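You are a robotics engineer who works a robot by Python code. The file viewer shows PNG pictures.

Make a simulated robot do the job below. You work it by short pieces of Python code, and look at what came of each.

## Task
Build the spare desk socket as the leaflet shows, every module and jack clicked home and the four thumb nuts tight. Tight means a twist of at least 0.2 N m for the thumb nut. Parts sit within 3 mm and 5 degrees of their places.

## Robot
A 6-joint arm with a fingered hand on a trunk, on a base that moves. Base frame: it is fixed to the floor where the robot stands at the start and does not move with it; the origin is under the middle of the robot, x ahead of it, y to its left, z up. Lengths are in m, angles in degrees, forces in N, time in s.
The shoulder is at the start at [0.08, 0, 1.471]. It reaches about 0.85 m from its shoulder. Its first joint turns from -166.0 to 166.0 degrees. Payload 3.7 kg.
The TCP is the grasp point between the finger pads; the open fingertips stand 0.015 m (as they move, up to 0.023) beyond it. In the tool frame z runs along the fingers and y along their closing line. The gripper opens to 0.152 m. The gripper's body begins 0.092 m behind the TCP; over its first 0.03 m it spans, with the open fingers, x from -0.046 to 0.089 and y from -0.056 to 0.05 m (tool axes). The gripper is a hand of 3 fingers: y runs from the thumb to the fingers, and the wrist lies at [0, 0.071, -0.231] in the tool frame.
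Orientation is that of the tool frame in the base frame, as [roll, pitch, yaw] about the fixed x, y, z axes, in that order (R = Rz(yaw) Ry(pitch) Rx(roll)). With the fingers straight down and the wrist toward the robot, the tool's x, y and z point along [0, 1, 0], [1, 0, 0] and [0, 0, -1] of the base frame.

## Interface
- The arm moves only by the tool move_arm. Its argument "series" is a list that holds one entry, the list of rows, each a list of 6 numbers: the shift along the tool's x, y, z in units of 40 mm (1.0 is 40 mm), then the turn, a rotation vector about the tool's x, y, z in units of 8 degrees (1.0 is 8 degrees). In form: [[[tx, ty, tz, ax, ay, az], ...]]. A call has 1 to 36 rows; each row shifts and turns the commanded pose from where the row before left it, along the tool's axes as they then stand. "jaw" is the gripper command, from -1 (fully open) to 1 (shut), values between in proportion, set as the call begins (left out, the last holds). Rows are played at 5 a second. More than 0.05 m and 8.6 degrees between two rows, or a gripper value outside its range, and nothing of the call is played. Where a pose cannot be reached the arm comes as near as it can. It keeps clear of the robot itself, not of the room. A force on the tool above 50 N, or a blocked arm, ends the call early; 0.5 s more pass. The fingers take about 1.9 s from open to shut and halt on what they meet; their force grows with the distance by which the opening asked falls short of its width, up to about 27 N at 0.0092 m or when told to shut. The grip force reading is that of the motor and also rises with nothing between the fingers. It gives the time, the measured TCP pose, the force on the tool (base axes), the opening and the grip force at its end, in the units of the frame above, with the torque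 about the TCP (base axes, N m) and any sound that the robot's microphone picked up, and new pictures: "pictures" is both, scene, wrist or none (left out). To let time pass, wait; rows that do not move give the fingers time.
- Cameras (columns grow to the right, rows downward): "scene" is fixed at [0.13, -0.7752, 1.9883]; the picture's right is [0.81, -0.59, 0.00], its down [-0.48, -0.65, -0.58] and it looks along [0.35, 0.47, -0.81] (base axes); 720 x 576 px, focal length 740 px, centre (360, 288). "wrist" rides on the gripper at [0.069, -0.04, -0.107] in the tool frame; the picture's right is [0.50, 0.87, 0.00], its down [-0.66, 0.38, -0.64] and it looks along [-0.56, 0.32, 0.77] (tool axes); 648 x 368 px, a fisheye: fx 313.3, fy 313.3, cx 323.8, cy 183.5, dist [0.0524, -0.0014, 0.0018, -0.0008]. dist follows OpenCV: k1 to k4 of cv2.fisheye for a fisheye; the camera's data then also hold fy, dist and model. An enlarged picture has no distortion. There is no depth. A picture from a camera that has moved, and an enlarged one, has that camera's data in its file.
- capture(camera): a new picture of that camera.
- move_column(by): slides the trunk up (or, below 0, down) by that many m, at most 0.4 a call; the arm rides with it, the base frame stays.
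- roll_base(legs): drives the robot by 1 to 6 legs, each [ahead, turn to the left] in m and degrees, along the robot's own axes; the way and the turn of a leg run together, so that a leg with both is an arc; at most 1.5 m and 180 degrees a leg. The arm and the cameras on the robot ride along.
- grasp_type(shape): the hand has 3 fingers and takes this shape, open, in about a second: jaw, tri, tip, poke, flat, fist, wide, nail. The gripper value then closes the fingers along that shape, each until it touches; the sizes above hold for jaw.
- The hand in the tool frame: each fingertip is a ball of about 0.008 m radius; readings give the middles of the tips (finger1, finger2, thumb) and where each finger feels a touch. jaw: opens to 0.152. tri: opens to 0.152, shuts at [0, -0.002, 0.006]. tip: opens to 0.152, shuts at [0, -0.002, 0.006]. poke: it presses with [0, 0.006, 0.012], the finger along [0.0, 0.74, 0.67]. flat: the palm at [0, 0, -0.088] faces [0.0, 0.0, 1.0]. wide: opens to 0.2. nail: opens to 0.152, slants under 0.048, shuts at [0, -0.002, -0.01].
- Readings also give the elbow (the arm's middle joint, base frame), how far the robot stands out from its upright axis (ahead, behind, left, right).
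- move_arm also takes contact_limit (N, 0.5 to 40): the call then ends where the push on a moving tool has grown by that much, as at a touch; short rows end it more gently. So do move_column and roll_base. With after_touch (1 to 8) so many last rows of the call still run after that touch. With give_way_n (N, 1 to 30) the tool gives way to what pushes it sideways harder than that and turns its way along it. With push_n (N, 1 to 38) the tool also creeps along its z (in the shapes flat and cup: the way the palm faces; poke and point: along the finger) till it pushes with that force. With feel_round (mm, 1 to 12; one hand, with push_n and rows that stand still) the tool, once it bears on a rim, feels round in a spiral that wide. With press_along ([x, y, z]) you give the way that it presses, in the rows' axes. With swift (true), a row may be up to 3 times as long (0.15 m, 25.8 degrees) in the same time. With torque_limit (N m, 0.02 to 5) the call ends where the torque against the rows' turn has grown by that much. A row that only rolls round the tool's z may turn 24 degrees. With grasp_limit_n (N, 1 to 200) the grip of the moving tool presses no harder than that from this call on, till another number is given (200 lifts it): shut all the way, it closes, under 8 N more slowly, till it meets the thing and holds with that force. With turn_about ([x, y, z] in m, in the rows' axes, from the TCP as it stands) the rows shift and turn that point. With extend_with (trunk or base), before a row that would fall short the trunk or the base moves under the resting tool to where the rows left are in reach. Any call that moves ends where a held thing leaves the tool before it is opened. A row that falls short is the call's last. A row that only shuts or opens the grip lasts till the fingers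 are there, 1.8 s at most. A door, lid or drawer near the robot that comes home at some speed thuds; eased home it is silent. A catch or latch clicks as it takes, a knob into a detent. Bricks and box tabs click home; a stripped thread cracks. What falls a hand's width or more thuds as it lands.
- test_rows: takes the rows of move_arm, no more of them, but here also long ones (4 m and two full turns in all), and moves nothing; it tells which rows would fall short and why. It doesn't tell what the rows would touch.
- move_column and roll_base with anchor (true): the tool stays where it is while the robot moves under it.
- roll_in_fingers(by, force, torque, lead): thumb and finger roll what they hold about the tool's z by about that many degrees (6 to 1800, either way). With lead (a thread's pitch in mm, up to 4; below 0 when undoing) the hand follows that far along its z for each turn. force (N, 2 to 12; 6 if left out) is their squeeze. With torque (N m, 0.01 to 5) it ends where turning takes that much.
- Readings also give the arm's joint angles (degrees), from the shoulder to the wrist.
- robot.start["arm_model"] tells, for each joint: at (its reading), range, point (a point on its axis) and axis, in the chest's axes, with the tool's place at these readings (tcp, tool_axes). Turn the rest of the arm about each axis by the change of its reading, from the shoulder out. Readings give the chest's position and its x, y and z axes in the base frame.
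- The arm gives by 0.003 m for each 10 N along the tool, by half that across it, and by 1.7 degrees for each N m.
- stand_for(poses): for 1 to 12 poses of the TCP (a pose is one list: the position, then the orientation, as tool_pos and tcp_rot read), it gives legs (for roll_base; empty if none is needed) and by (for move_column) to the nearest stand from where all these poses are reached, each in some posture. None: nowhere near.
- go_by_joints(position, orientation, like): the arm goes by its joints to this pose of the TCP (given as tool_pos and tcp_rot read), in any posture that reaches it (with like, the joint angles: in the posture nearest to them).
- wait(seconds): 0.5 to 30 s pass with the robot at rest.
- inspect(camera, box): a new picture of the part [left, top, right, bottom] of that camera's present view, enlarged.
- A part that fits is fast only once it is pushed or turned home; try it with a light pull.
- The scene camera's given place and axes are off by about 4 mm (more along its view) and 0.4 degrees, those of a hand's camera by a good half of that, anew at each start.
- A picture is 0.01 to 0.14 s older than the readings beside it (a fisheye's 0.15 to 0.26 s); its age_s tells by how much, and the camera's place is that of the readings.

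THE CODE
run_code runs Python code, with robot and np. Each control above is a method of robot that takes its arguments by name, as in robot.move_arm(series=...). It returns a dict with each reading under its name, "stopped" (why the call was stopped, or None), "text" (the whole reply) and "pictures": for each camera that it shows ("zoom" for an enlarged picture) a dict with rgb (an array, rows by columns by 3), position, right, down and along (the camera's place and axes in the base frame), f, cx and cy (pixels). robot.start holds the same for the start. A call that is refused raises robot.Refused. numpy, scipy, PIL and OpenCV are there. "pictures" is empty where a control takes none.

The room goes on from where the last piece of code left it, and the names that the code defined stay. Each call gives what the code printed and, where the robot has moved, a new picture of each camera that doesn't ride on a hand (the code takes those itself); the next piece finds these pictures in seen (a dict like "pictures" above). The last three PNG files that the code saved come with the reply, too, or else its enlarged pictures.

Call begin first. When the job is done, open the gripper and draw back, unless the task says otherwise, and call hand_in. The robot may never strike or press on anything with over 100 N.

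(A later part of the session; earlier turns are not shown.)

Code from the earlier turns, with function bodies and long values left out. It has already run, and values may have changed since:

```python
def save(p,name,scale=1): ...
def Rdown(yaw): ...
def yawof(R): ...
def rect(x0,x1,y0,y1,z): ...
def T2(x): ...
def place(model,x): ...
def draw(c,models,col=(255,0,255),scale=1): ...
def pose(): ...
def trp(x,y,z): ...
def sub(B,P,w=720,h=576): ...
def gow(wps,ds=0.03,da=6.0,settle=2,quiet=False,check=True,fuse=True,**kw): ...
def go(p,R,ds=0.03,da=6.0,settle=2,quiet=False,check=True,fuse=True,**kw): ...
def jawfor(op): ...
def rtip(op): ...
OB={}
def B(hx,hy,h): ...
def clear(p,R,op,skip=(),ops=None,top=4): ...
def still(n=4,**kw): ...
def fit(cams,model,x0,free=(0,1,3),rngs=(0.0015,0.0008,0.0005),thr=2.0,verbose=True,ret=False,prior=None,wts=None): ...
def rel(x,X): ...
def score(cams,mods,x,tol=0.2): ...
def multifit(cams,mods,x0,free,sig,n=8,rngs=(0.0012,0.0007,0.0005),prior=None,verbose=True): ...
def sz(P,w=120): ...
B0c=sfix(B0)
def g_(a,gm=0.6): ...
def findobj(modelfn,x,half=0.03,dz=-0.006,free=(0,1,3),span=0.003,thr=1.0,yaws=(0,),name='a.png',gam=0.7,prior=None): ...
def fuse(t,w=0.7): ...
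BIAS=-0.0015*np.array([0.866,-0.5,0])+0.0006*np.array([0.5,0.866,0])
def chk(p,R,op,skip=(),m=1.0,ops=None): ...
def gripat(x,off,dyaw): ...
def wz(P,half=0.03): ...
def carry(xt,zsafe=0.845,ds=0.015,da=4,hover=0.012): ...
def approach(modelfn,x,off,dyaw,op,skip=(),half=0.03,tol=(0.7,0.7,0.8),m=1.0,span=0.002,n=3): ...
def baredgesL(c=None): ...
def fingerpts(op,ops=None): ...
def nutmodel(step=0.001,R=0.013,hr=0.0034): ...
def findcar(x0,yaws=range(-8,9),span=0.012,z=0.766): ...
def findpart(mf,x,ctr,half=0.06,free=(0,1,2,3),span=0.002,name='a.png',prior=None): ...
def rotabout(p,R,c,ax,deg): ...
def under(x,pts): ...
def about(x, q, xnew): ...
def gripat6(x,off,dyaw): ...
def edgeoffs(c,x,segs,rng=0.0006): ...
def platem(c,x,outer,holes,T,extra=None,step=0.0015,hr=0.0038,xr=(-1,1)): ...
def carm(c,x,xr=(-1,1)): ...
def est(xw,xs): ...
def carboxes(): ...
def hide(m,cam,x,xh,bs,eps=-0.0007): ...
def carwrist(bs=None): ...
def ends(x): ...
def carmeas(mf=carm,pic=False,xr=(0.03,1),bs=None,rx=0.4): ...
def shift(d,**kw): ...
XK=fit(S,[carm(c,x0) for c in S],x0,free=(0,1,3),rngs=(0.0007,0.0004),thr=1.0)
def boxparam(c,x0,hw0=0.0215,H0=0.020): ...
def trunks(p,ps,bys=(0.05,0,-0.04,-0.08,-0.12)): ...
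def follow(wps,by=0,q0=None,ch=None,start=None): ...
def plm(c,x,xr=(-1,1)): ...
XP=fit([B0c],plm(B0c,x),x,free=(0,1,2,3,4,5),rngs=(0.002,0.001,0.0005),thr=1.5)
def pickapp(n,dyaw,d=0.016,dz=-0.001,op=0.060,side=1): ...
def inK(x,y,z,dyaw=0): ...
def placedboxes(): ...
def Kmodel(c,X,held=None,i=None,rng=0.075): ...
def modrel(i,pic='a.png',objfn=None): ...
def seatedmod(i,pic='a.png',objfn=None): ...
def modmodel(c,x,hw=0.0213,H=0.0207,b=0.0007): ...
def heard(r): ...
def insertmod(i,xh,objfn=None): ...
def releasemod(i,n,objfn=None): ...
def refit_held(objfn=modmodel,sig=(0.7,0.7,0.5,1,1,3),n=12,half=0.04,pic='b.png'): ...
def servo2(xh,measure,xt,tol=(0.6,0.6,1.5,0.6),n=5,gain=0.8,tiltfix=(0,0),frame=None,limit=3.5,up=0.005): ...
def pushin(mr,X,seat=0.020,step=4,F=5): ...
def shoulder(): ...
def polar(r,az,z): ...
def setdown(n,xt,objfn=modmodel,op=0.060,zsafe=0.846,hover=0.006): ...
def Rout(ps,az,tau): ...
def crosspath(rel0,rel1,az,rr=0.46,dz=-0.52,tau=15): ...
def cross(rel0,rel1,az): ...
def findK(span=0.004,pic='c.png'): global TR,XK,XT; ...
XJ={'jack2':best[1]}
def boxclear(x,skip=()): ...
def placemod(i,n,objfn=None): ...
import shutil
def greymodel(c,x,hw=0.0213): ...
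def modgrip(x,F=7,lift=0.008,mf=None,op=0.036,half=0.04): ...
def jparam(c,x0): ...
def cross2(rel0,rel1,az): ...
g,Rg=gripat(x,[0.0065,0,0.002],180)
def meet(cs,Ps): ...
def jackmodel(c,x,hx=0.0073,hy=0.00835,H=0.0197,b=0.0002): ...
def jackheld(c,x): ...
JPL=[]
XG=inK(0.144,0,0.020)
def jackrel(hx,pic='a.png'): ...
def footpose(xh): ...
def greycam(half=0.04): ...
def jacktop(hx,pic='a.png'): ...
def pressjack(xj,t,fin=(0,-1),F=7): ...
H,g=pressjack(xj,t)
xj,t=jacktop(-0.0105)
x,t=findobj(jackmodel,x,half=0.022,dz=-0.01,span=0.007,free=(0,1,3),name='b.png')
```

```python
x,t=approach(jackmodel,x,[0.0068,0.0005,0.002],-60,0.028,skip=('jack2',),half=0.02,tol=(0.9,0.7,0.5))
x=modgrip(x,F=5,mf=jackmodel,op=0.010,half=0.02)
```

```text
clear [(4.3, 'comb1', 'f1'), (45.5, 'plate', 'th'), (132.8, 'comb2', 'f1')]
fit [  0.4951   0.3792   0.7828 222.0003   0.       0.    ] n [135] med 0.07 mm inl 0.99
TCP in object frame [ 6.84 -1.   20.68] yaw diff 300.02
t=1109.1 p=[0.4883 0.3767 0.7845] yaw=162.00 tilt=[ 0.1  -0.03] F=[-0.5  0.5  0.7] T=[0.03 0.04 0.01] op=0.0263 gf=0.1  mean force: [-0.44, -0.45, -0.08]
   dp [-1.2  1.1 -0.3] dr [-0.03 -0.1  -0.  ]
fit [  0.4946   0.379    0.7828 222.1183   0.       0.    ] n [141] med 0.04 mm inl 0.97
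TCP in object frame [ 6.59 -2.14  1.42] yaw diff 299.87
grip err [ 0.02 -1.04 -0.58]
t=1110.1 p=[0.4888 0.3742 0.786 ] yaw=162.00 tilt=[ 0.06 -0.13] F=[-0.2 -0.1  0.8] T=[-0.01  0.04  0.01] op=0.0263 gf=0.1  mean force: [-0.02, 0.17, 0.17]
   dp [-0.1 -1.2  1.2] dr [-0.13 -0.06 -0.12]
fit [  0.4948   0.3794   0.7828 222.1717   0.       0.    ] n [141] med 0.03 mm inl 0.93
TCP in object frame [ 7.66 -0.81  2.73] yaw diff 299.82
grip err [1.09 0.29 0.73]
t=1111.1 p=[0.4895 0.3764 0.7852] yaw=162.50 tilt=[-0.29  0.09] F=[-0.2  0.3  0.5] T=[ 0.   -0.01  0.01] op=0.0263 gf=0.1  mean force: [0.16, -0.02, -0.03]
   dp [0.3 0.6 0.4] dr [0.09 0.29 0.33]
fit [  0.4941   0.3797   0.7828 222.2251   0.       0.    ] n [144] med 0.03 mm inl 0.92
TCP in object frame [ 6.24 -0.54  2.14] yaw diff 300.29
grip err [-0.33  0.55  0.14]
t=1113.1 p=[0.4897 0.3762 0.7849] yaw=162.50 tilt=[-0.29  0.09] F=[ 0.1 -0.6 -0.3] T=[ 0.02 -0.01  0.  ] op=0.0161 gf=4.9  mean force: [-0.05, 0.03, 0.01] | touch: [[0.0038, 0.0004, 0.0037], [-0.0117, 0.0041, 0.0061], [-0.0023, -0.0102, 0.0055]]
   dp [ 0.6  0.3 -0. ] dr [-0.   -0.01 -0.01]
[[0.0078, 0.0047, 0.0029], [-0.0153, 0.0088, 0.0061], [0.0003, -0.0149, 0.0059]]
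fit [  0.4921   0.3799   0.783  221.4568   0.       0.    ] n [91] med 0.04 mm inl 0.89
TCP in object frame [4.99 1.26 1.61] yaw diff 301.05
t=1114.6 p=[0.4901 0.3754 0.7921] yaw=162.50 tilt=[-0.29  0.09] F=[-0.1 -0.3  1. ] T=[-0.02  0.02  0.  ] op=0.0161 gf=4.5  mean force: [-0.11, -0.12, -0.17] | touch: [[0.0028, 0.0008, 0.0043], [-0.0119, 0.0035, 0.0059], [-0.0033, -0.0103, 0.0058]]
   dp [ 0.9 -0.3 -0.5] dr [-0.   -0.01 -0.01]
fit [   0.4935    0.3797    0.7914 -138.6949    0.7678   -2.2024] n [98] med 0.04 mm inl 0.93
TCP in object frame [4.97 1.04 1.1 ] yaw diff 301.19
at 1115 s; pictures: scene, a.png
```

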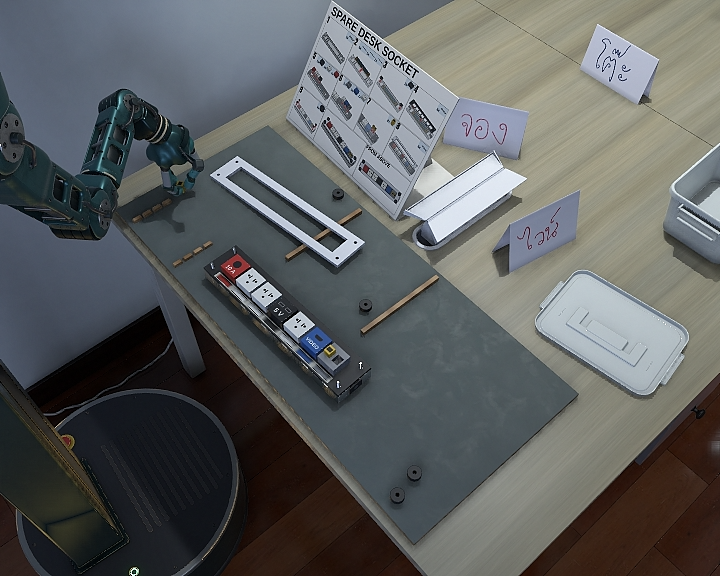

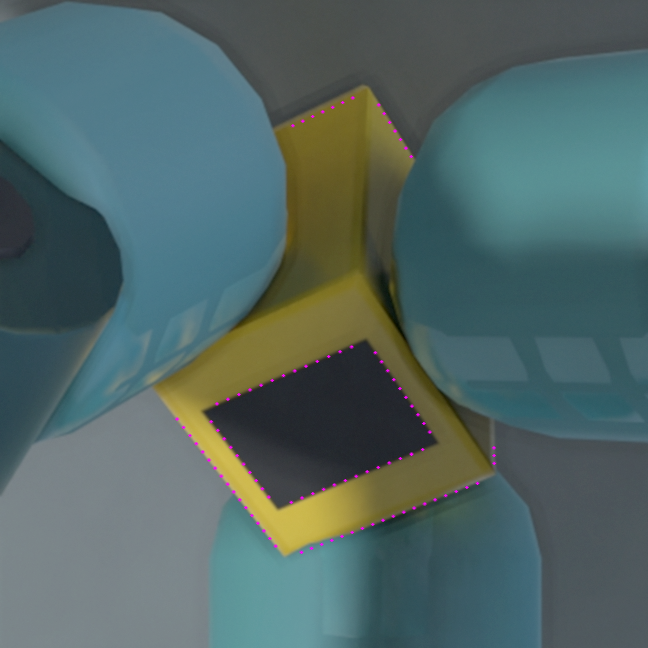

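```python
OB.pop('jack2')
r=shift([0,0,70],ds=0.008,settle=0)
r=gow([(polar(0.53,10,0.865),Rdown(140))],quiet=True,settle=0)
r=cross2(125,-115,-22);assert not r['stopped']
r=carry(inK(0.1545,0,0.045),zsafe=0.864,hover=0.012);print(r['joint angles'])
x=refit_held(jackheld,sig=(0.3,0.3,0.2,1,1.5,1.5),half=0.02)
xh=jackrel(0.0105)
```

```text
t=1137.5 p=[ 0.507  -0.2091  0.8534] yaw=-141.40 tilt=[-0.06  0.08] F=[-0.8 -0.6 -0.4] T=[-0.01 -0.02  0.  ] op=0.0147 gf=4.2  mean force: [-0.15, -0.16, 0.11] | touch: [[0.0032, 0.0014, 0.004], [-0.0117, 0.0041, 0.0061], [-0.0027, -0.0096, 0.0065]]
   dp [ 0.2 -1.2  0.8] dr [0.08 0.06 0.09]
[48.9, 28.0, 0.0, 77.3, 40.7, -100.2, 101.9]
fit [  0.5058  -0.205    0.8521 -82.8536   1.1906  -2.1696] n [122] med 0.03 mm inl 0.96
fit [  0.5059  -0.205    0.8522 -82.8258   1.1651  -2.1474] n [123] med 0.03 mm inl 0.96
fit [  0.5044  -0.192    0.8148 -82.5466   0.017   -0.2408] n [275] med 0.05 mm inl 0.99
jack in hole frame [ 2.73 -0.21 37.33] foot [ 3.52  0.27 14.85] yaw -0.33 tilt [ 1.25 -2.  ]
at 1138 s; pictures: scene, b.png, a.png
```

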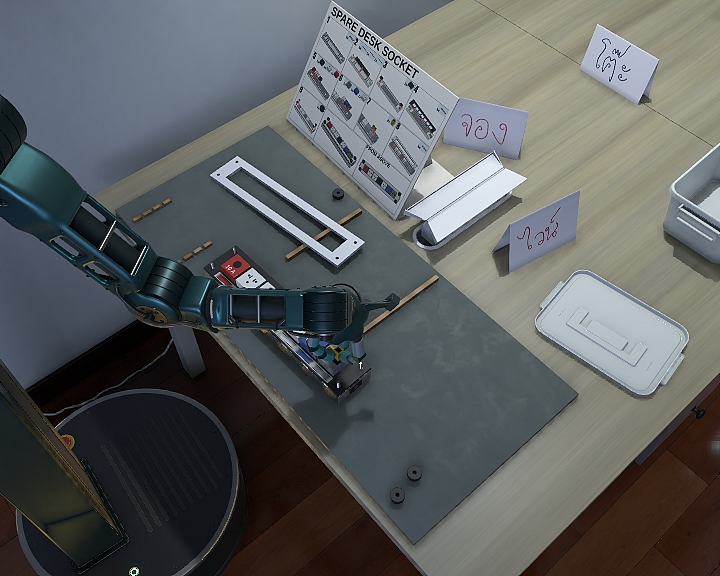

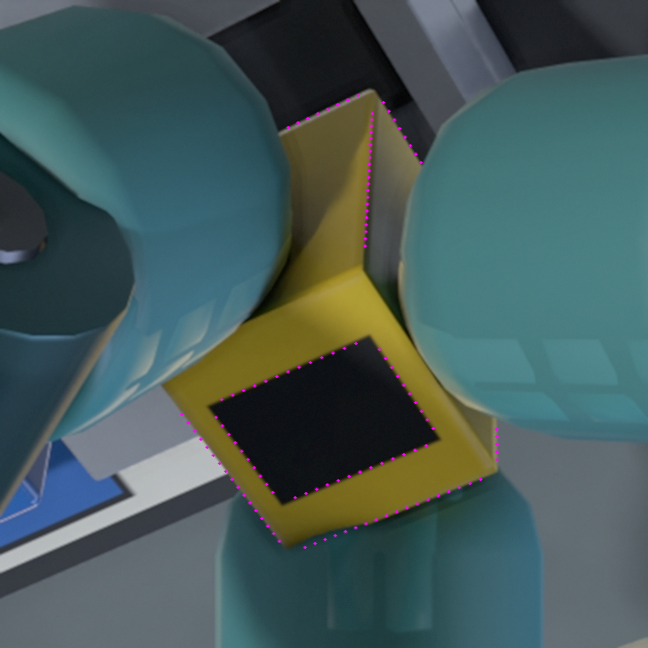

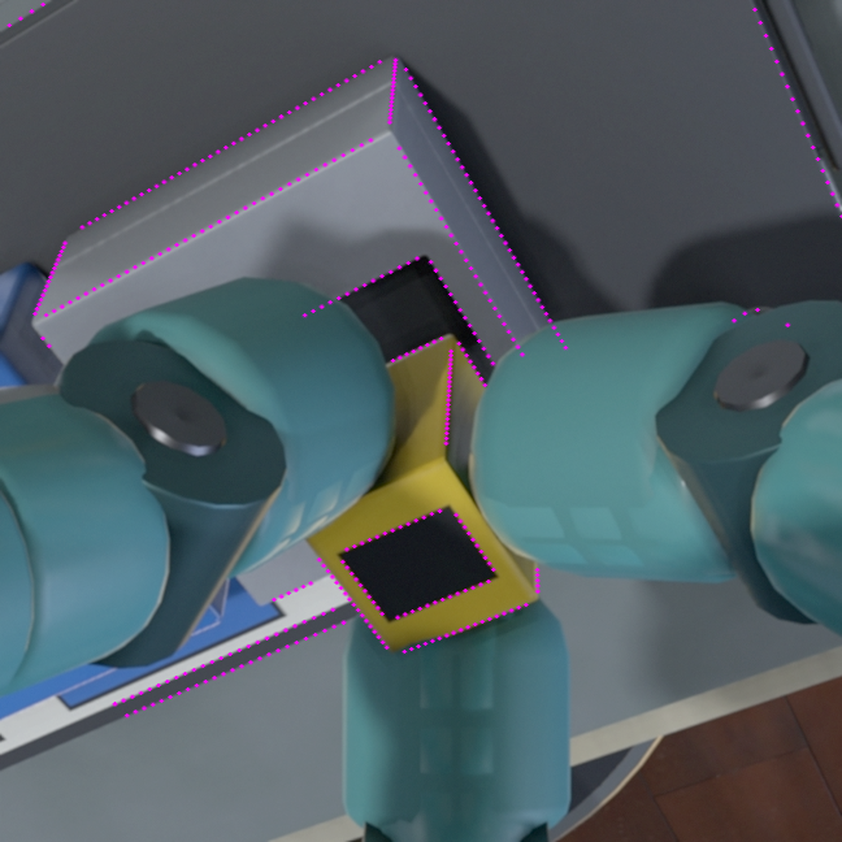

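```python
def footpose2(xh):
    x=xh.copy();x[4]-=1.2;return footpose(x)
xh,ok=servo2(footpose2(xh),lambda:footpose2(jackrel(0.0105)),inK(0.1545,0,0.0445),tol=(0.55,0.55,1.2,0.8),tiltfix=(0,0.8),frame=XK,limit=2.5,up=0.004)
if ok:
    r=shift([0,0,-5],ds=0.0008,contact_limit=2,quiet=False);xh=jackrel(0.0105);shutil.copy('a.png','b.png')
    e=rel(footpose2(xh),inK(0.1545,0,0.020))[0]*1000
    if not r['stopped'] and np.abs(e[:2]).max()<1:
        r=shift([-0.3*e[0],-0.3*e[1],-(e[2]-15.8)],ds=0.0008,contact_limit=2.5,quiet=False);xh=jackrel(0.0105)
```

```text
fit [  0.5037  -0.1918   0.8142 -82.6347   0.0791  -0.0125] n [228] med 0.06 mm inl 0.94
jack in hole frame [-0.56  1.75 24.74] foot [-0.35  2.27  2.25] yaw -0.12 tilt [ 1.33 -0.53]
fit [  0.5035  -0.1908   0.8139 -82.7379   0.0499   0.076 ] n [237] med 0.08 mm inl 0.94
jack in hole frame [-0.9  -0.65 24.01] foot [-0.63 -0.11  1.52] yaw -0.28 tilt [ 1.4  -0.66]
fit [  0.5039  -0.1921   0.8137 -82.6205   0.0755   0.0005] n [223] med 0.06 mm inl 0.96
jack in hole frame [-0.02  0.27 25.35] foot [0.31 0.78 2.86] yaw -0.60 tilt [ 1.32 -0.83]
servo err [ 0.27  0.31  0.85 -0.6 ]
t=1148.2 p=[ 0.5069 -0.2053  0.8365] yaw=-141.52 tilt=[-0.23  1.73] F=[ 0.  -0.1 -0.1] T=[0.02 0.02 0.01] op=0.0148 gf=4.8  mean force: [0.51, -0.38, -0.17] | touch: [[0.0035, 0.0013, 0.0051], [-0.0119, 0.0038, 0.0059], [-0.0032, -0.0099, 0.0061]]
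   dp [1.1 0.9 1.1] dr [ 0.1  -0.   -0.08]
fit [  0.5043  -0.1911   0.8146 -82.6987   0.0502   0.0956] n [225] med 0.06 mm inl 0.94
jack in hole frame [-0.93 -0.19 20.24] foot [-0.32  0.36 -2.24] yaw -0.68 tilt [ 1.42 -1.53]
t=1150.5 p=[ 0.5057 -0.2066  0.8314] yaw=-141.52 tilt=[-0.23  1.73] F=[ 0.1 -0.5 -0.3] T=[-0.02 -0.01  0.02] op=0.0145 gf=5.1  mean force: [-0.06, 0.15, -0.09] | touch: [[0.0021, 0.0014, 0.0041], [-0.012, 0.0046, 0.0058], [-0.0027, -0.0099, 0.0055]]
   dp [-0.2 -0.3  0.5] dr [ 0.1  -0.   -0.08]
fit [  0.5031  -0.1917   0.8142 -82.6782   0.114    0.0869] n [214] med 0.04 mm inl 0.96
jack in hole frame [-0.49  0.12 16.  ] foot [ 0.19  0.57 -6.48] yaw -0.59 tilt [ 1.16 -1.71]
at 1151 s; pictures: scene, b.png, a.png
```

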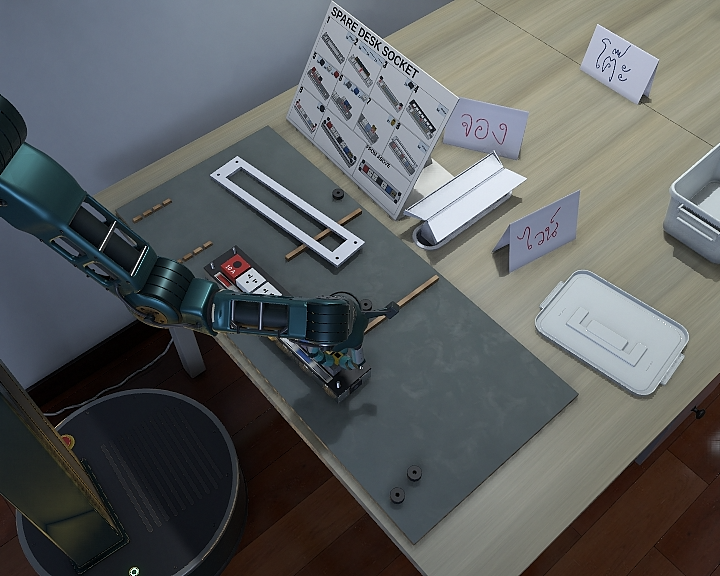

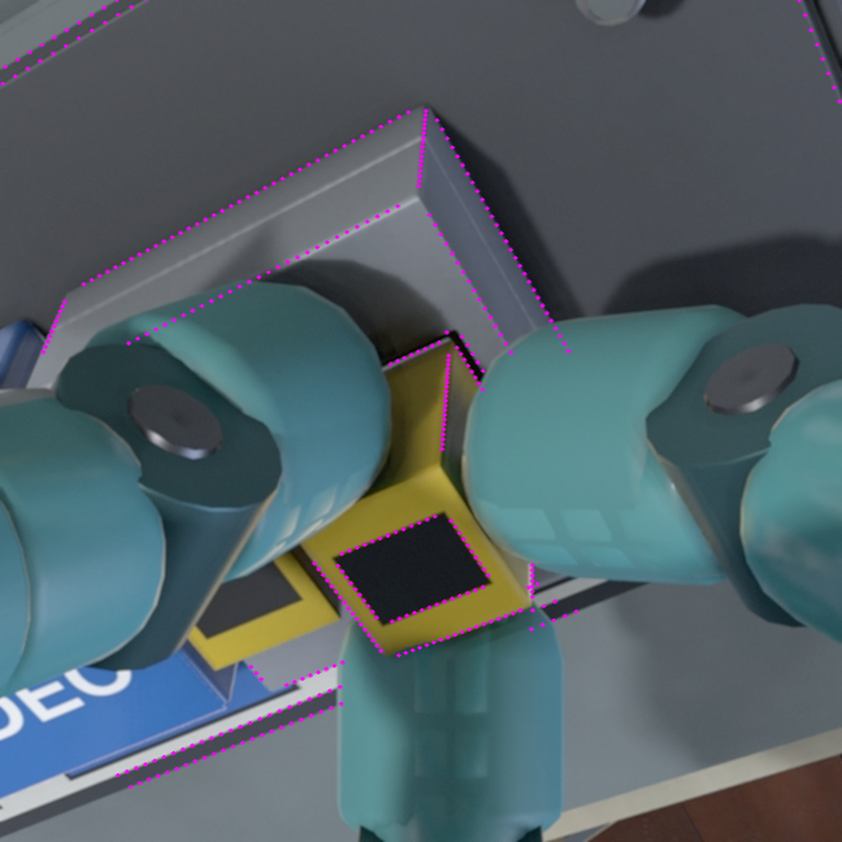

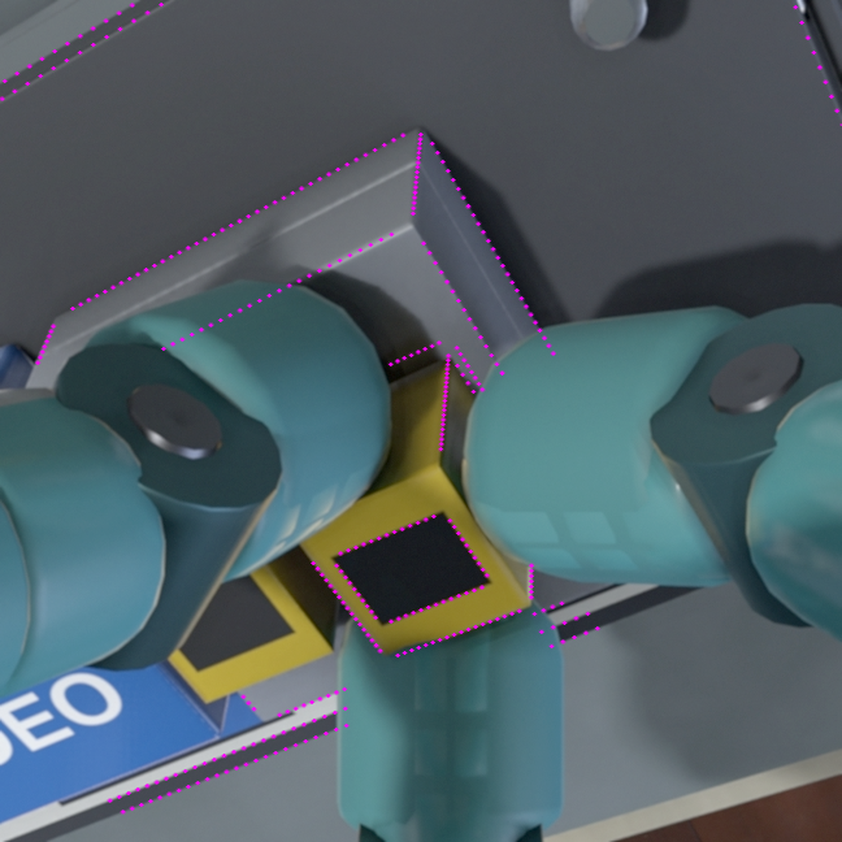

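```python
r=still(5,jaw=jawfor(0.030));H0=heard(r)
r=shift([0,0,18],ds=0.003,contact_limit=2.5,quiet=False,settle=2);assert not r['stopped']
JPL.append(0.0105)
xj,t=jacktop(0.0105,'b.png')
assert abs(rel(xj,XG)[0][2]-0.0115)<0.002
H,g=pressjack(xj,t,fin=(np.cos(np.radians(30)),0.5));print(H0,H)
r=shift([22,0,10],ds=0.006,settle=3)
xj,t=jacktop(0.0105)
```

```text
t=1152.5 p=[ 0.5057 -0.2066  0.8314] yaw=-141.52 tilt=[-0.23  1.73] F=[0.4 0.4 0. ] T=[0.01 0.01 0.03] op=0.0290 gf=0.0  mean force: [0.25, -0.03, -0.1]
   dp [-0.2 -0.3  0.5] dr [ 0.1  -0.   -0.08]
t=1154.3 p=[ 0.5063 -0.2054  0.8495] yaw=-141.62 tilt=[-0.16  1.66] F=[ 0.1  1.2 -0.2] T=[ 0.01  0.01 -0.01] op=0.0290 gf=0.1  mean force: [0.35, -0.14, -0.18]
   dp [0.4 0.9 0.6] dr [ 0.02 -0.06 -0.18]
fit [  0.5035  -0.1919   0.8153 -82.6731   0.1919   0.0097] n [303] med 0.02 mm inl 0.99
jack top [ 0.05 -0.07 10.49]
t=1159.8 p=[ 0.5023 -0.1814  0.8403] yaw=-141.60 tilt=[ 0.65 -0.5 ] F=[ 0.2 -0.1  2.8] T=[-0.08 -0.03  0.01] op=0.0287 gf=0.1 STOP:stopped in row 15: the force on the tool changed by as much as was asked; the commanded pose now lies on the row's line, as far along as the tool got touch: [[0.0166, 0.0146, 0.016], -, -] | heard: snap | stopped in row 15: the force on the tool changed by as much as was asked; the commanded pose now lies on the row's line, as far along as the tool got
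   (resync) dp [ 1.2 -0.1  5.5]
t=1161.2 p=[ 0.501  -0.1814  0.841 ] yaw=-141.60 tilt=[ 0.9  -0.82] F=[-0.9 -0.1  7.2] T=[-0.12 -0.02 -0.04] op=0.0294 gf=0.1  mean force: [-0.56, 0.61, 5.4] | touch: [[0.0171, 0.0127, 0.0153], -, -]
   (resync) dp [-1.3  0.   0.7]
[] ['heard: snap']
fit [  0.5041  -0.1916   0.8144 -82.5829   0.1745  -0.0089] n [322] med 0.03 mm inl 1.00
jack top [-0.08 -0.01 11.19]
at 1164 s; pictures: scene, b.png, a.png
```

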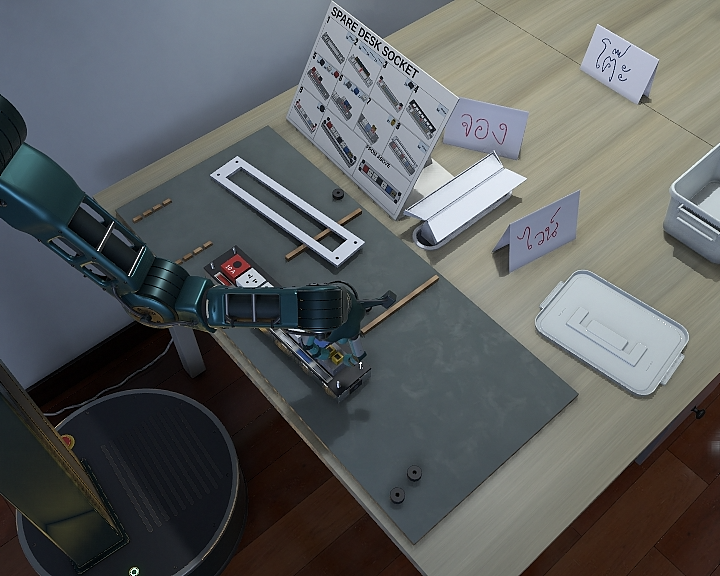

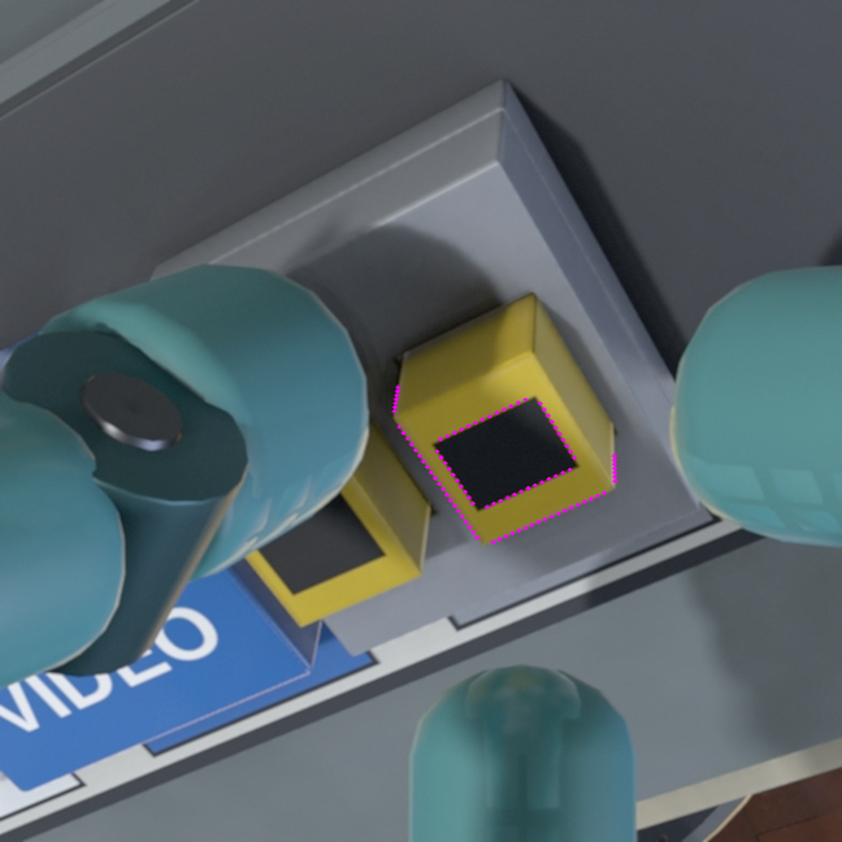

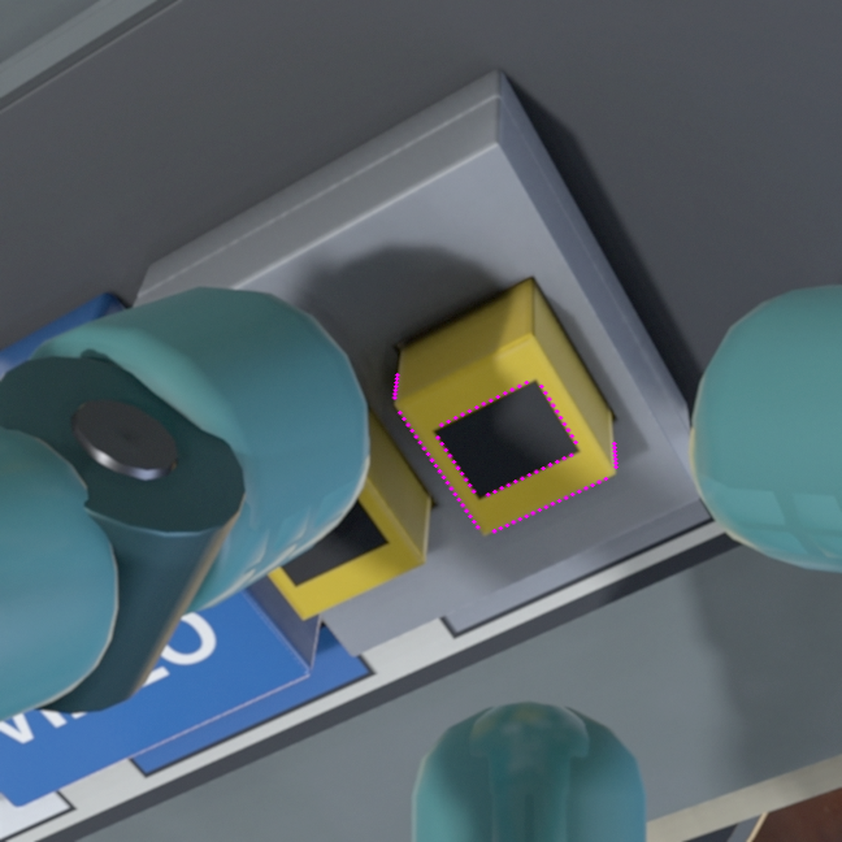

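```python
OB['jack2']=(inK(0.1545,0,0.0313)[:4],B(0.0073,0.0084,0.012))
r=shift([0,0,12],ds=0.008,settle=0)
xq=XP.copy();xq[4]=0
g,Rg=gripat6(xq,[0,0.0165,0.04],-30);print(g,yawof(Rg),clear(g-[0,0,0.037],Rg,0.134,skip=('plate',)))
r=gow([(np.array([0.60,0.0,0.87]),Rdown(-125)),(g+[0,0,0.04],Rg),(g,Rg)],ds=0.02,da=5,settle=3,jaw=jawfor(0.134));print(r['joint angles'])
findK(pic=None)
S=[sz(trp(-0.11,0,0.04)),sz(trp(0.11,0,0.04))];ms=[]
for i in range(7):
    c=S[0] if i<4 else S[1];x0=inK((i-3)*0.048,0,0.020);mf=greymodel if i==6 else modmodel
    m=mf(c,x0);k=m[0][:,2]>-0.002;m=(m[0][k],m[1][k]);x=fit([c],m,x0,free=(2,3),rngs=(0.001,0.0006),thr=1.0,verbose=False);ms.append(place(m,x))
    print(i,round(rel(x,XK)[0][2]*1000,1),round(x[3]-XK[3],1))
save(np.hstack([g_(c['rgb'],0.8) for c in S]),'b.png')
pm_=lambda c,x: plm(c,x,(-0.13,0.13))
z=wz(XP[:3],0.13);save(draw(dict(z,rgb=z['rgb']),place(plm(z,XP),XP)),'a.png',1.3)
```

```text
[0.6604 0.1985 0.8183] -109.0851443130716 [(34.1, 'rail1', 'f1'), (41.7, 'nut2', 'f1'), (78.9, 'tray', 'f2'), (101.8, 'comb2', 'f2')]
t=1170.4 p=[0.6615 0.1981 0.8162] yaw=-109.13 tilt=[ 0.17 -1.96] F=[-0.4 -1.   0.3] T=[0.04 0.02 0.01] op=0.1321 gf=0.0  mean force: [-0.12, 0.44, -0.67]
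   dp [ 1.1 -0.4 -2.1] dr [ 0.37  0.28 -0.05]
[-6.0, 34.7, 0.0, 57.8, 35.0, -76.3, 111.2]
fit [  0.4856  -0.0499   0.7943 -82.6617   0.       0.    ] n [676, 731] med 0.10 mm inl 0.93
moved [-0.  0.  0.] 0.03
0 19.8 0.9
1 19.7 0.2
2 19.8 0.4
3 19.9 -0.2
4 19.8 -0.3
5 20.4 0.2
6 20.2 -0.0
at 1170 s; pictures: scene, b.png, a.png
```

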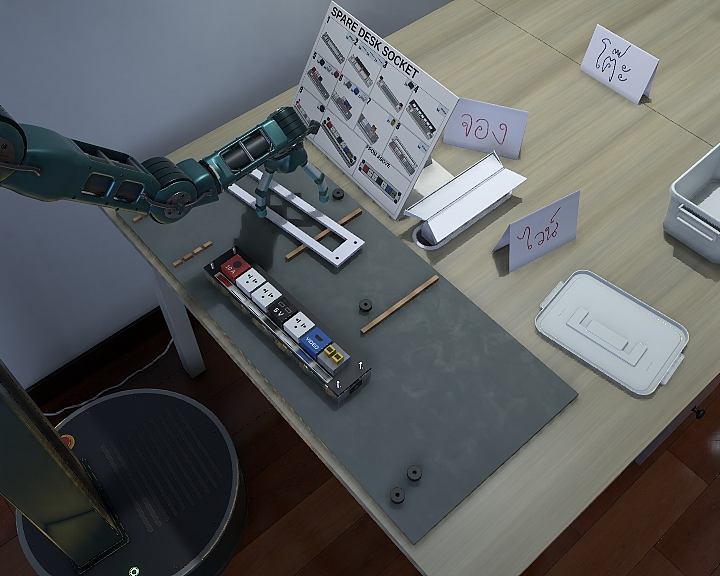

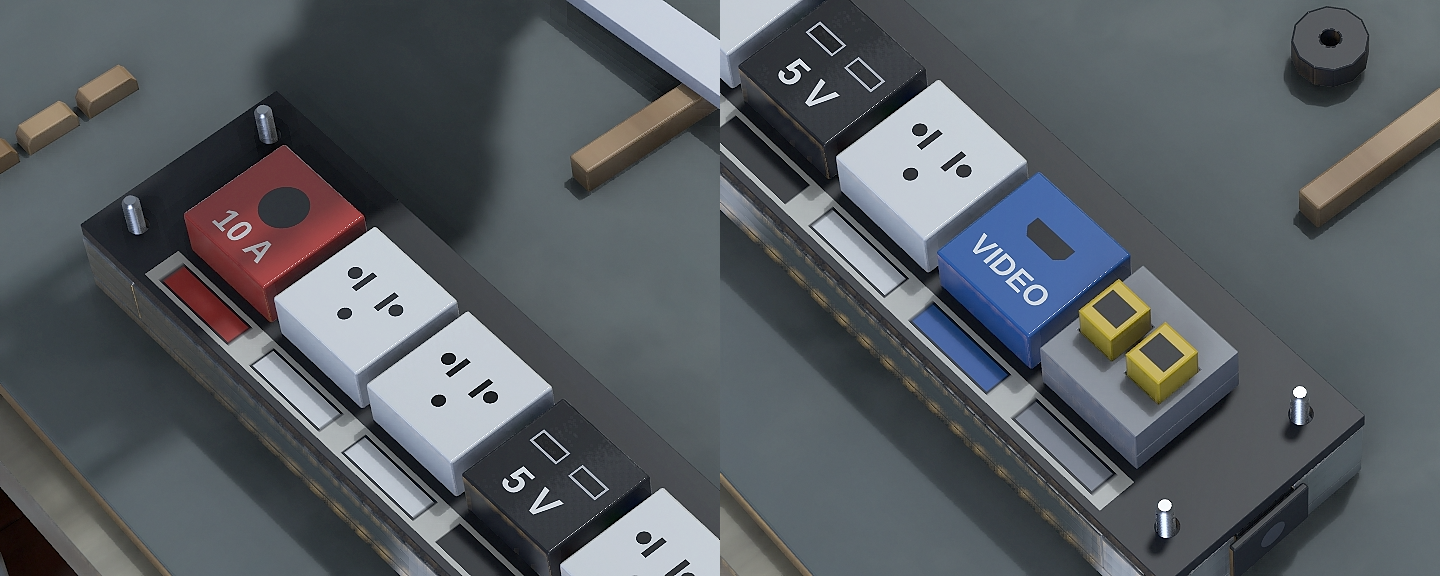

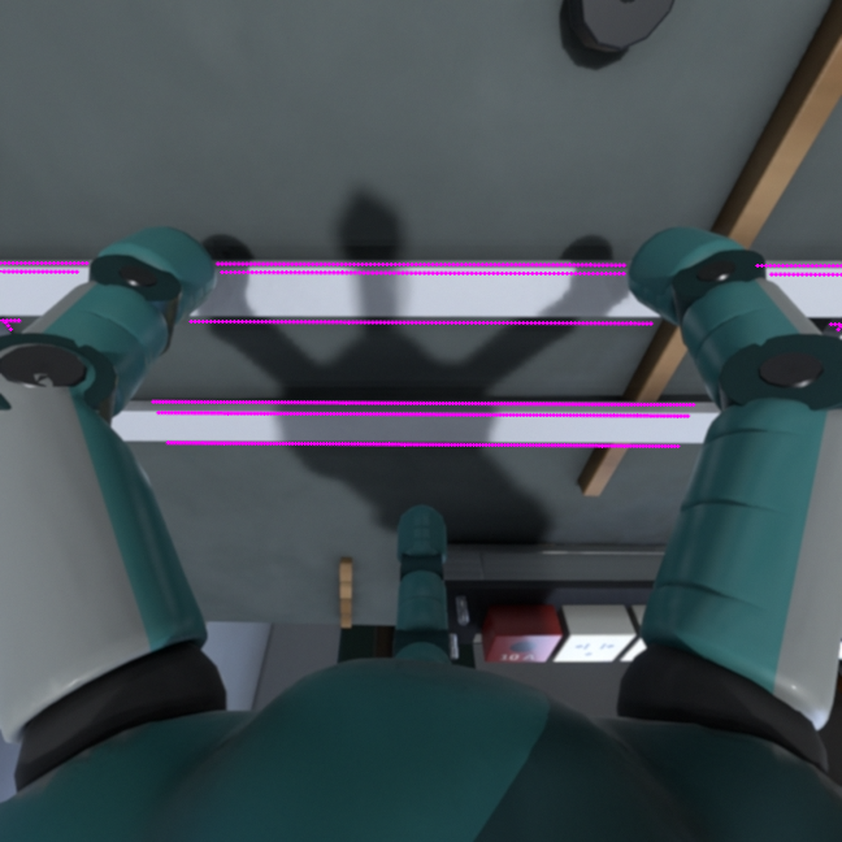

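```python
z=wz(XP[:3],0.17);sA=sub(B0c,XP[:3]+T2(XP)[1]@[-0.11,0,0]);sB=sub(B0c,XP[:3]+T2(XP)[1]@[0.11,0,0])
z0_=wz(XP[:3],0.07)
best=None
for dz in (-0.003,-0.0015,0,0.0015):
    x=XP.copy();ry=(x[:3]-B0c['position']);x[:3]+=ry*dz/ry[2]
    cs=[sA,sB,z0_];ms=[plm(c,x) for c in cs];x=fit(cs,ms,x,free=(0,1,2,3,4,5),rngs=(0.001,0.0006),thr=1.5,verbose=False);sc=score(cs,ms,x)
    if best is None or sc>best[0]: best=(sc,x)
XP=best[1];print(XP)
for c in (sA,sB,z0_):
    print('outer top',edgeoffs(c,XP,rect(-.1995,.1995,-.0418,.0418,0),0.0008),'window top',edgeoffs(c,XP,rect(-.1675,.1675,-.0228,.0228,0),0.0008))
save(np.hstack([draw(z0_,place(plm(z0_,XP),XP)),draw(z,place(plm(z,XP),XP))]),'a.png')
c=sz(XP[:3]+T2(XP)[1]@[0.17,0,0],60);save(draw(c,place(plm(c,XP),XP),scale=2),'b.png')
```

```text
[  0.6463   0.1954   0.7774 -79.0083   0.9876  -2.286 ]
outer top [ -41.79     nan   40.81 -199.4 ] window top [ -23.61     nan   22.79 -167.04]
outer top [-41.8  199.69  40.81    nan] window top [-23.6  167.4   22.78    nan]
outer top [-41.54    nan  42.41    nan] window top [-22.84    nan    nan    nan]
at 1170 s; pictures: a.png, b.png
```

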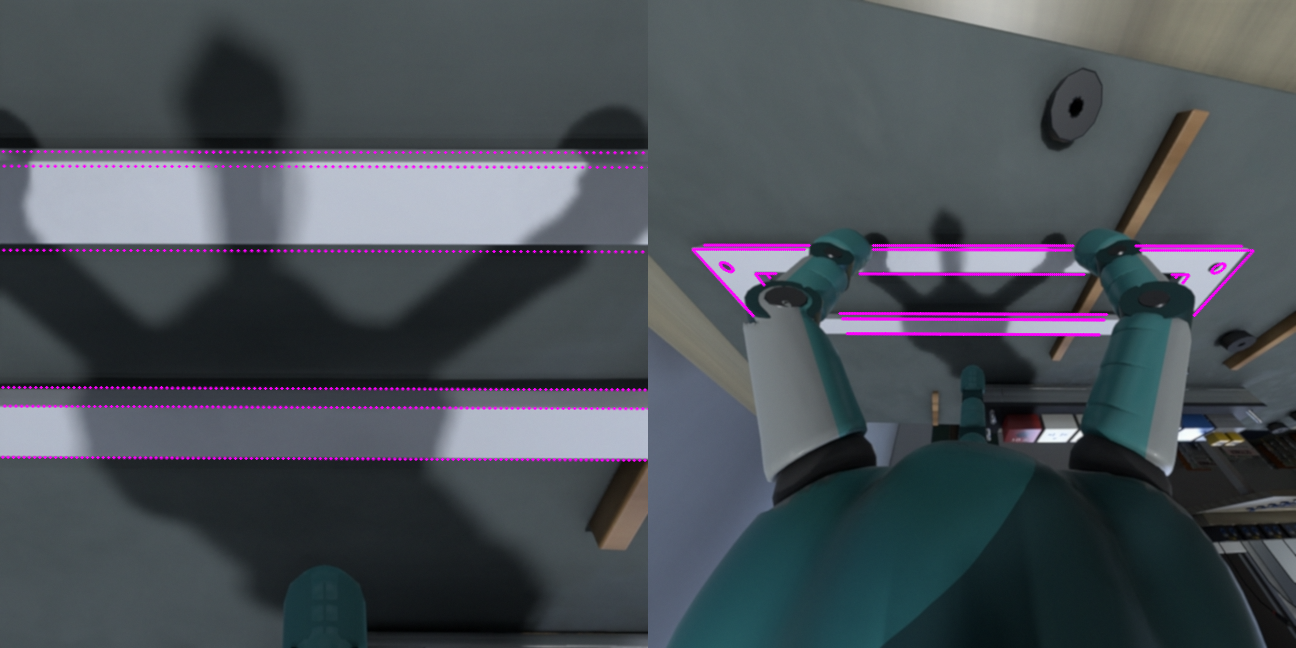

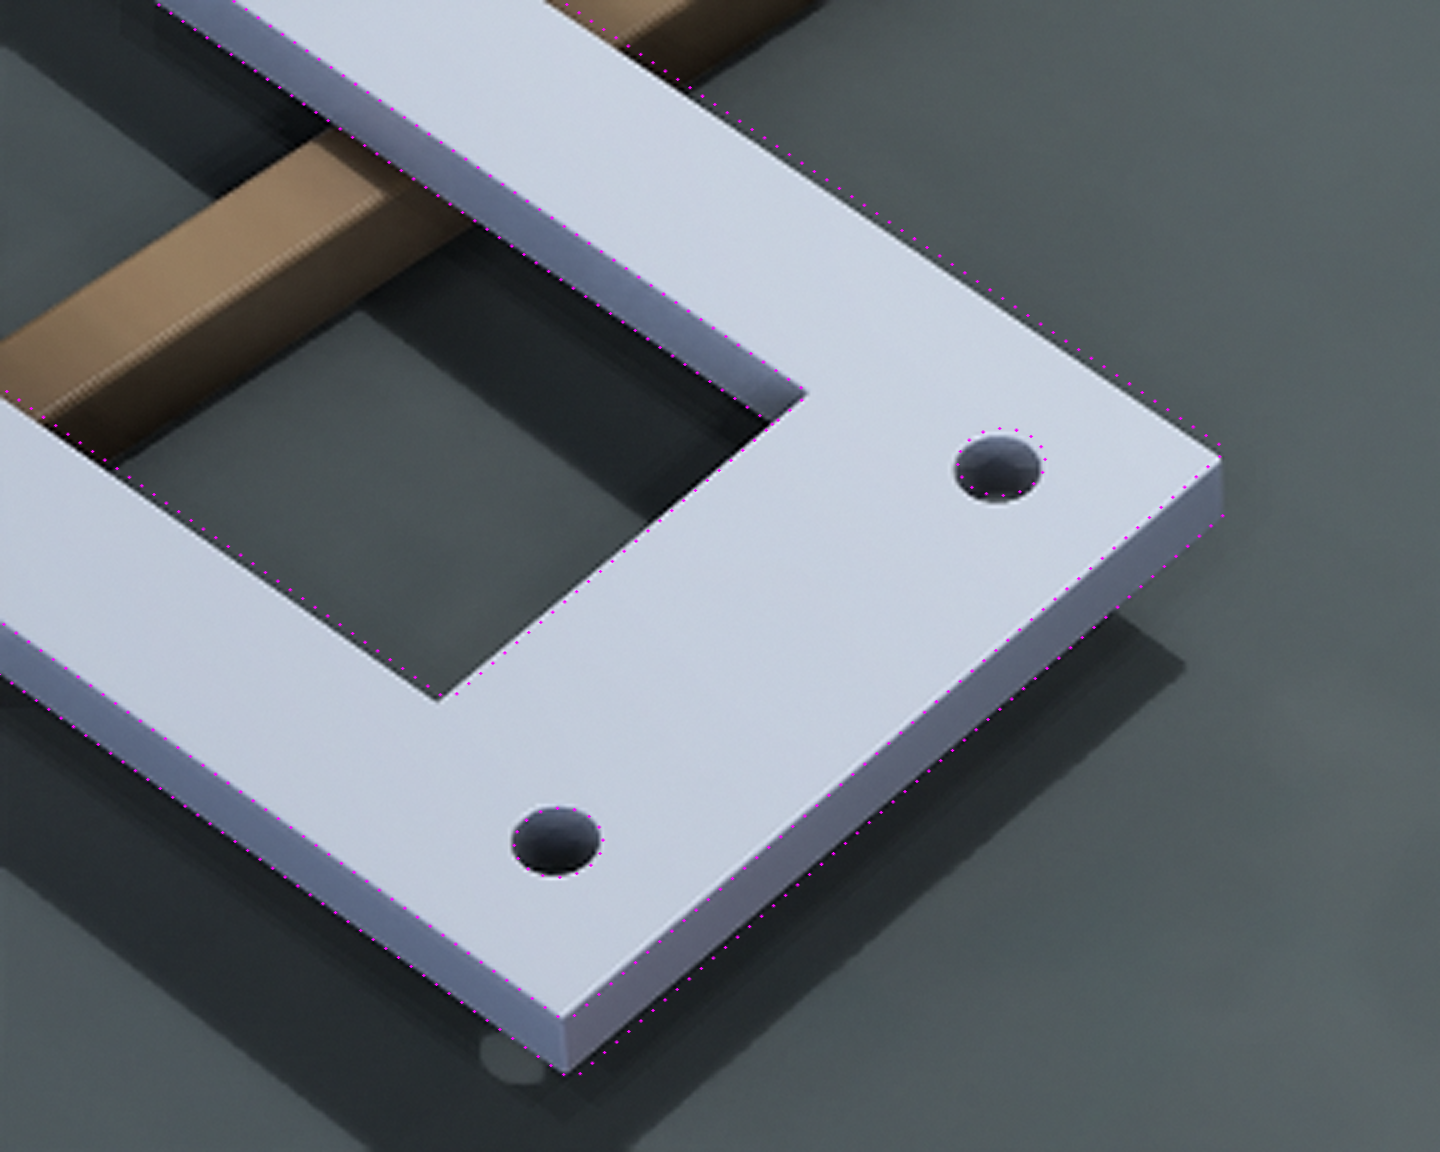

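```python
PW=[(-0.1673,0.1673,-0.0235,0.0235)]
x=XP.copy();x[4]=-0.4;x[0]-=0.0003
cs=[sA,sB];x=fit(cs,[plm(c,x) for c in cs],x,free=(0,1,3,4,5),rngs=(0.0008,0.0005),thr=1.5)
for c in (sA,sB,z0_):
    print('outer top',edgeoffs(c,x,rect(-.1995,.1995,-.0418,.0418,0),0.0008),'window top',edgeoffs(c,x,rect(-.1673,.1673,-.0235,.0235,0),0.0008))
XP=x
z=wz(XP[:3],0.15)
xw=multifit([z0_,z],[plm(z0_,x),plm(z,x)],x,(0,1,2,3,4,5),(.6,.6,.6,.1,.3,.1),n=6,rngs=(0.001,0.0006,0.0004))
save(np.hstack([draw(z0_,place(plm(z0_,xw),xw)),draw(z,place(plm(z,xw),xw))]),'a.png')
c=sz(XP[:3]+T2(XP)[1]@[0.17,0,0],60);save(draw(c,place(plm(c,XP),XP),scale=1.5),'b.png')
```

```text
fit [  0.6459   0.1952   0.7774 -79.0365  -0.1998  -2.2893] n [1087, 1126] med 0.06 mm inl 0.99
outer top [ -41.88     nan   41.73 -199.5 ] window top [ -23.5      nan   23.47 -167.17]
outer top [-41.87 199.58  41.72    nan] window top [-23.5  167.27  23.47    nan]
outer top [  nan   nan 42.47   nan] window top [nan nan nan nan]
fit [  0.6455   0.1984   0.7754 -79.0758  -0.8178  -2.1196] n [633, 1051] med 0.09 mm inl 0.80
at 1170 s; pictures: a.png, b.png
```

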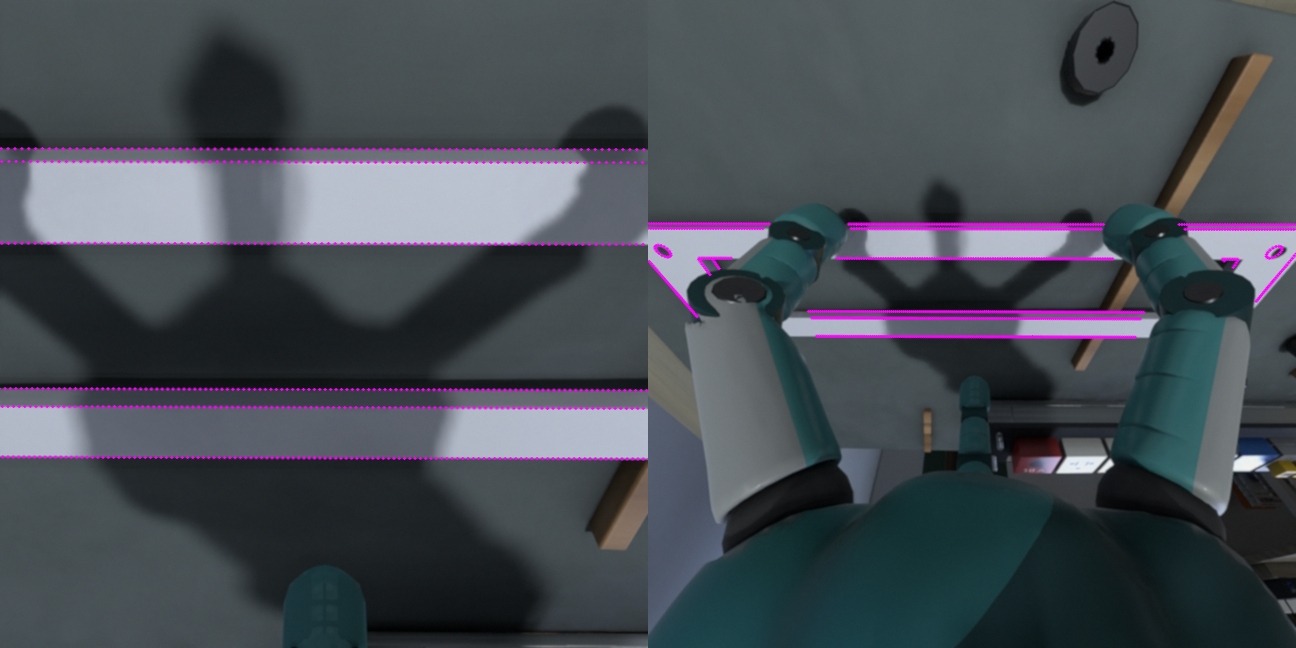

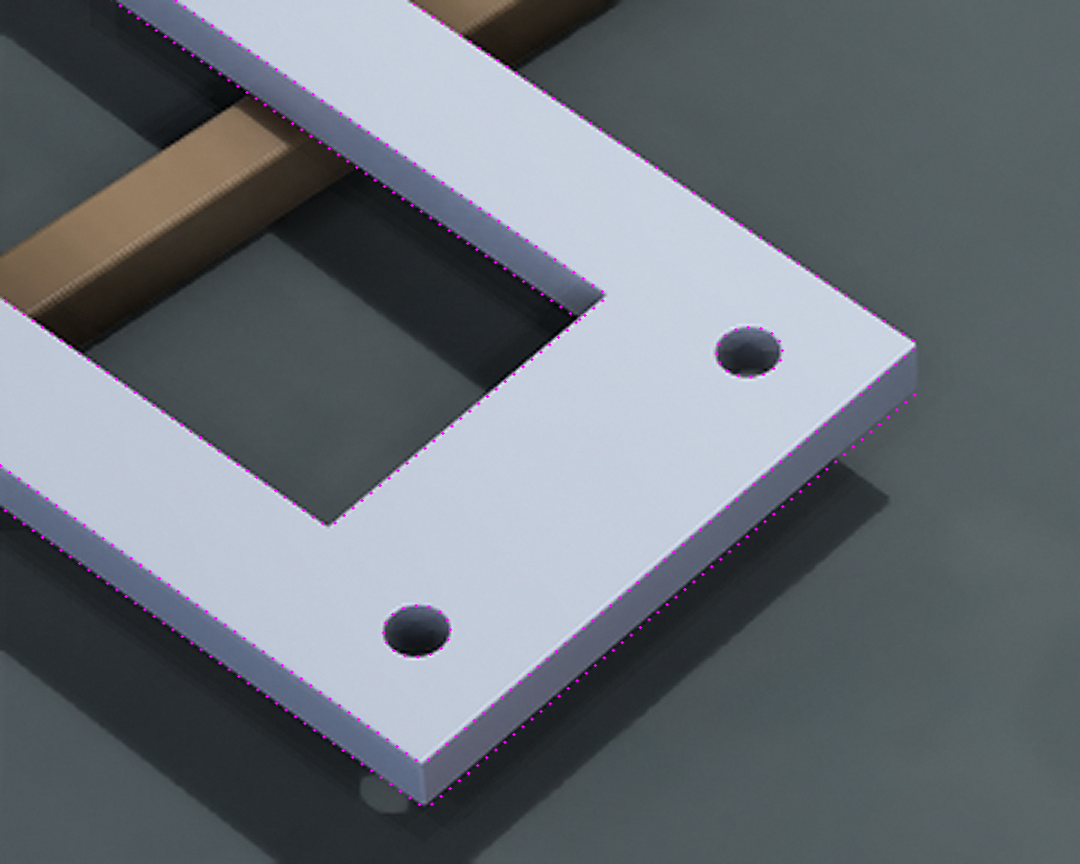

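```python
def platefit(x,n=1,pic=None,sig=(.6,.6,.6,.1,.3,.1)):
    a=wz(x[:3],0.07);b=wz(x[:3],0.165)
    x=multifit([a,b],[plm(a,x),plm(b,x)],x,(0,1,2,3,4,5),sig,n=n,rngs=(0.001,0.0006,0.0004))
    if pic: save(np.hstack([draw(a,place(plm(a,x),x)),draw(b,place(plm(b,x),x))]),pic)
    t=a['tool'];print('TCP in plate frame',np.round(T2(x)[1].T@(t[0]-x[:3])*1000,2),'yaw diff %.2f'%((yawof(t[1])-x[3])%360))
    return x,t
fuse(z['tool'],1.0);xp=xw.copy()
for dz in (0.014,0.0025):
    xq=xp.copy();xq[4]=-0.2;xq[5]=-2.25
    g,Rg=gripat6(xq,[0,0.018,dz],-30);r=go(g,Rg,ds=0.005 if dz>0.01 else 0.002,settle=3,fuse=False,contact_limit=2.5)
    xp,t=platefit(xp,n=5,pic='a.png');fuse(t,1.0)
```

```text
t=1172.4 p=[0.6627 0.2026 0.7906] yaw=-109.24 tilt=[ 0.41 -2.16] F=[-0.2  0.5  0.4] T=[ 0.    0.03 -0.01] op=0.1321 gf=0.1  mean force: [0.15, -0.11, 0.0]
   dp [0.9 1.1 1.2] dr [ 0.09 -0.19 -0.14]
fit [  0.6463   0.1968   0.7771 -79.1194  -0.3003  -1.9773] n [618, 1135] med 0.14 mm inl 0.65
TCP in plate frame [-1.33 16.06 12.89] yaw diff 329.93
t=1174.4 p=[0.6645 0.1996 0.7789] yaw=-109.24 tilt=[ 0.41 -2.16] F=[-0.5 -0.2 -0.7] T=[-0.02 -0.03 -0.04] op=0.1321 gf=0.0  mean force: [-0.15, -0.04, 0.12]
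   dp [ 1.9  0.2 -0.6] dr [ 0.09 -0.19 -0.09]
fit [  0.646    0.198    0.7768 -78.978   -0.2149  -2.1269] n [638, 1183] med 0.14 mm inl 0.81
TCP in plate frame [ 1.48 17.21  2.25] yaw diff 329.80
at 1174 s; pictures: scene, a.png
```

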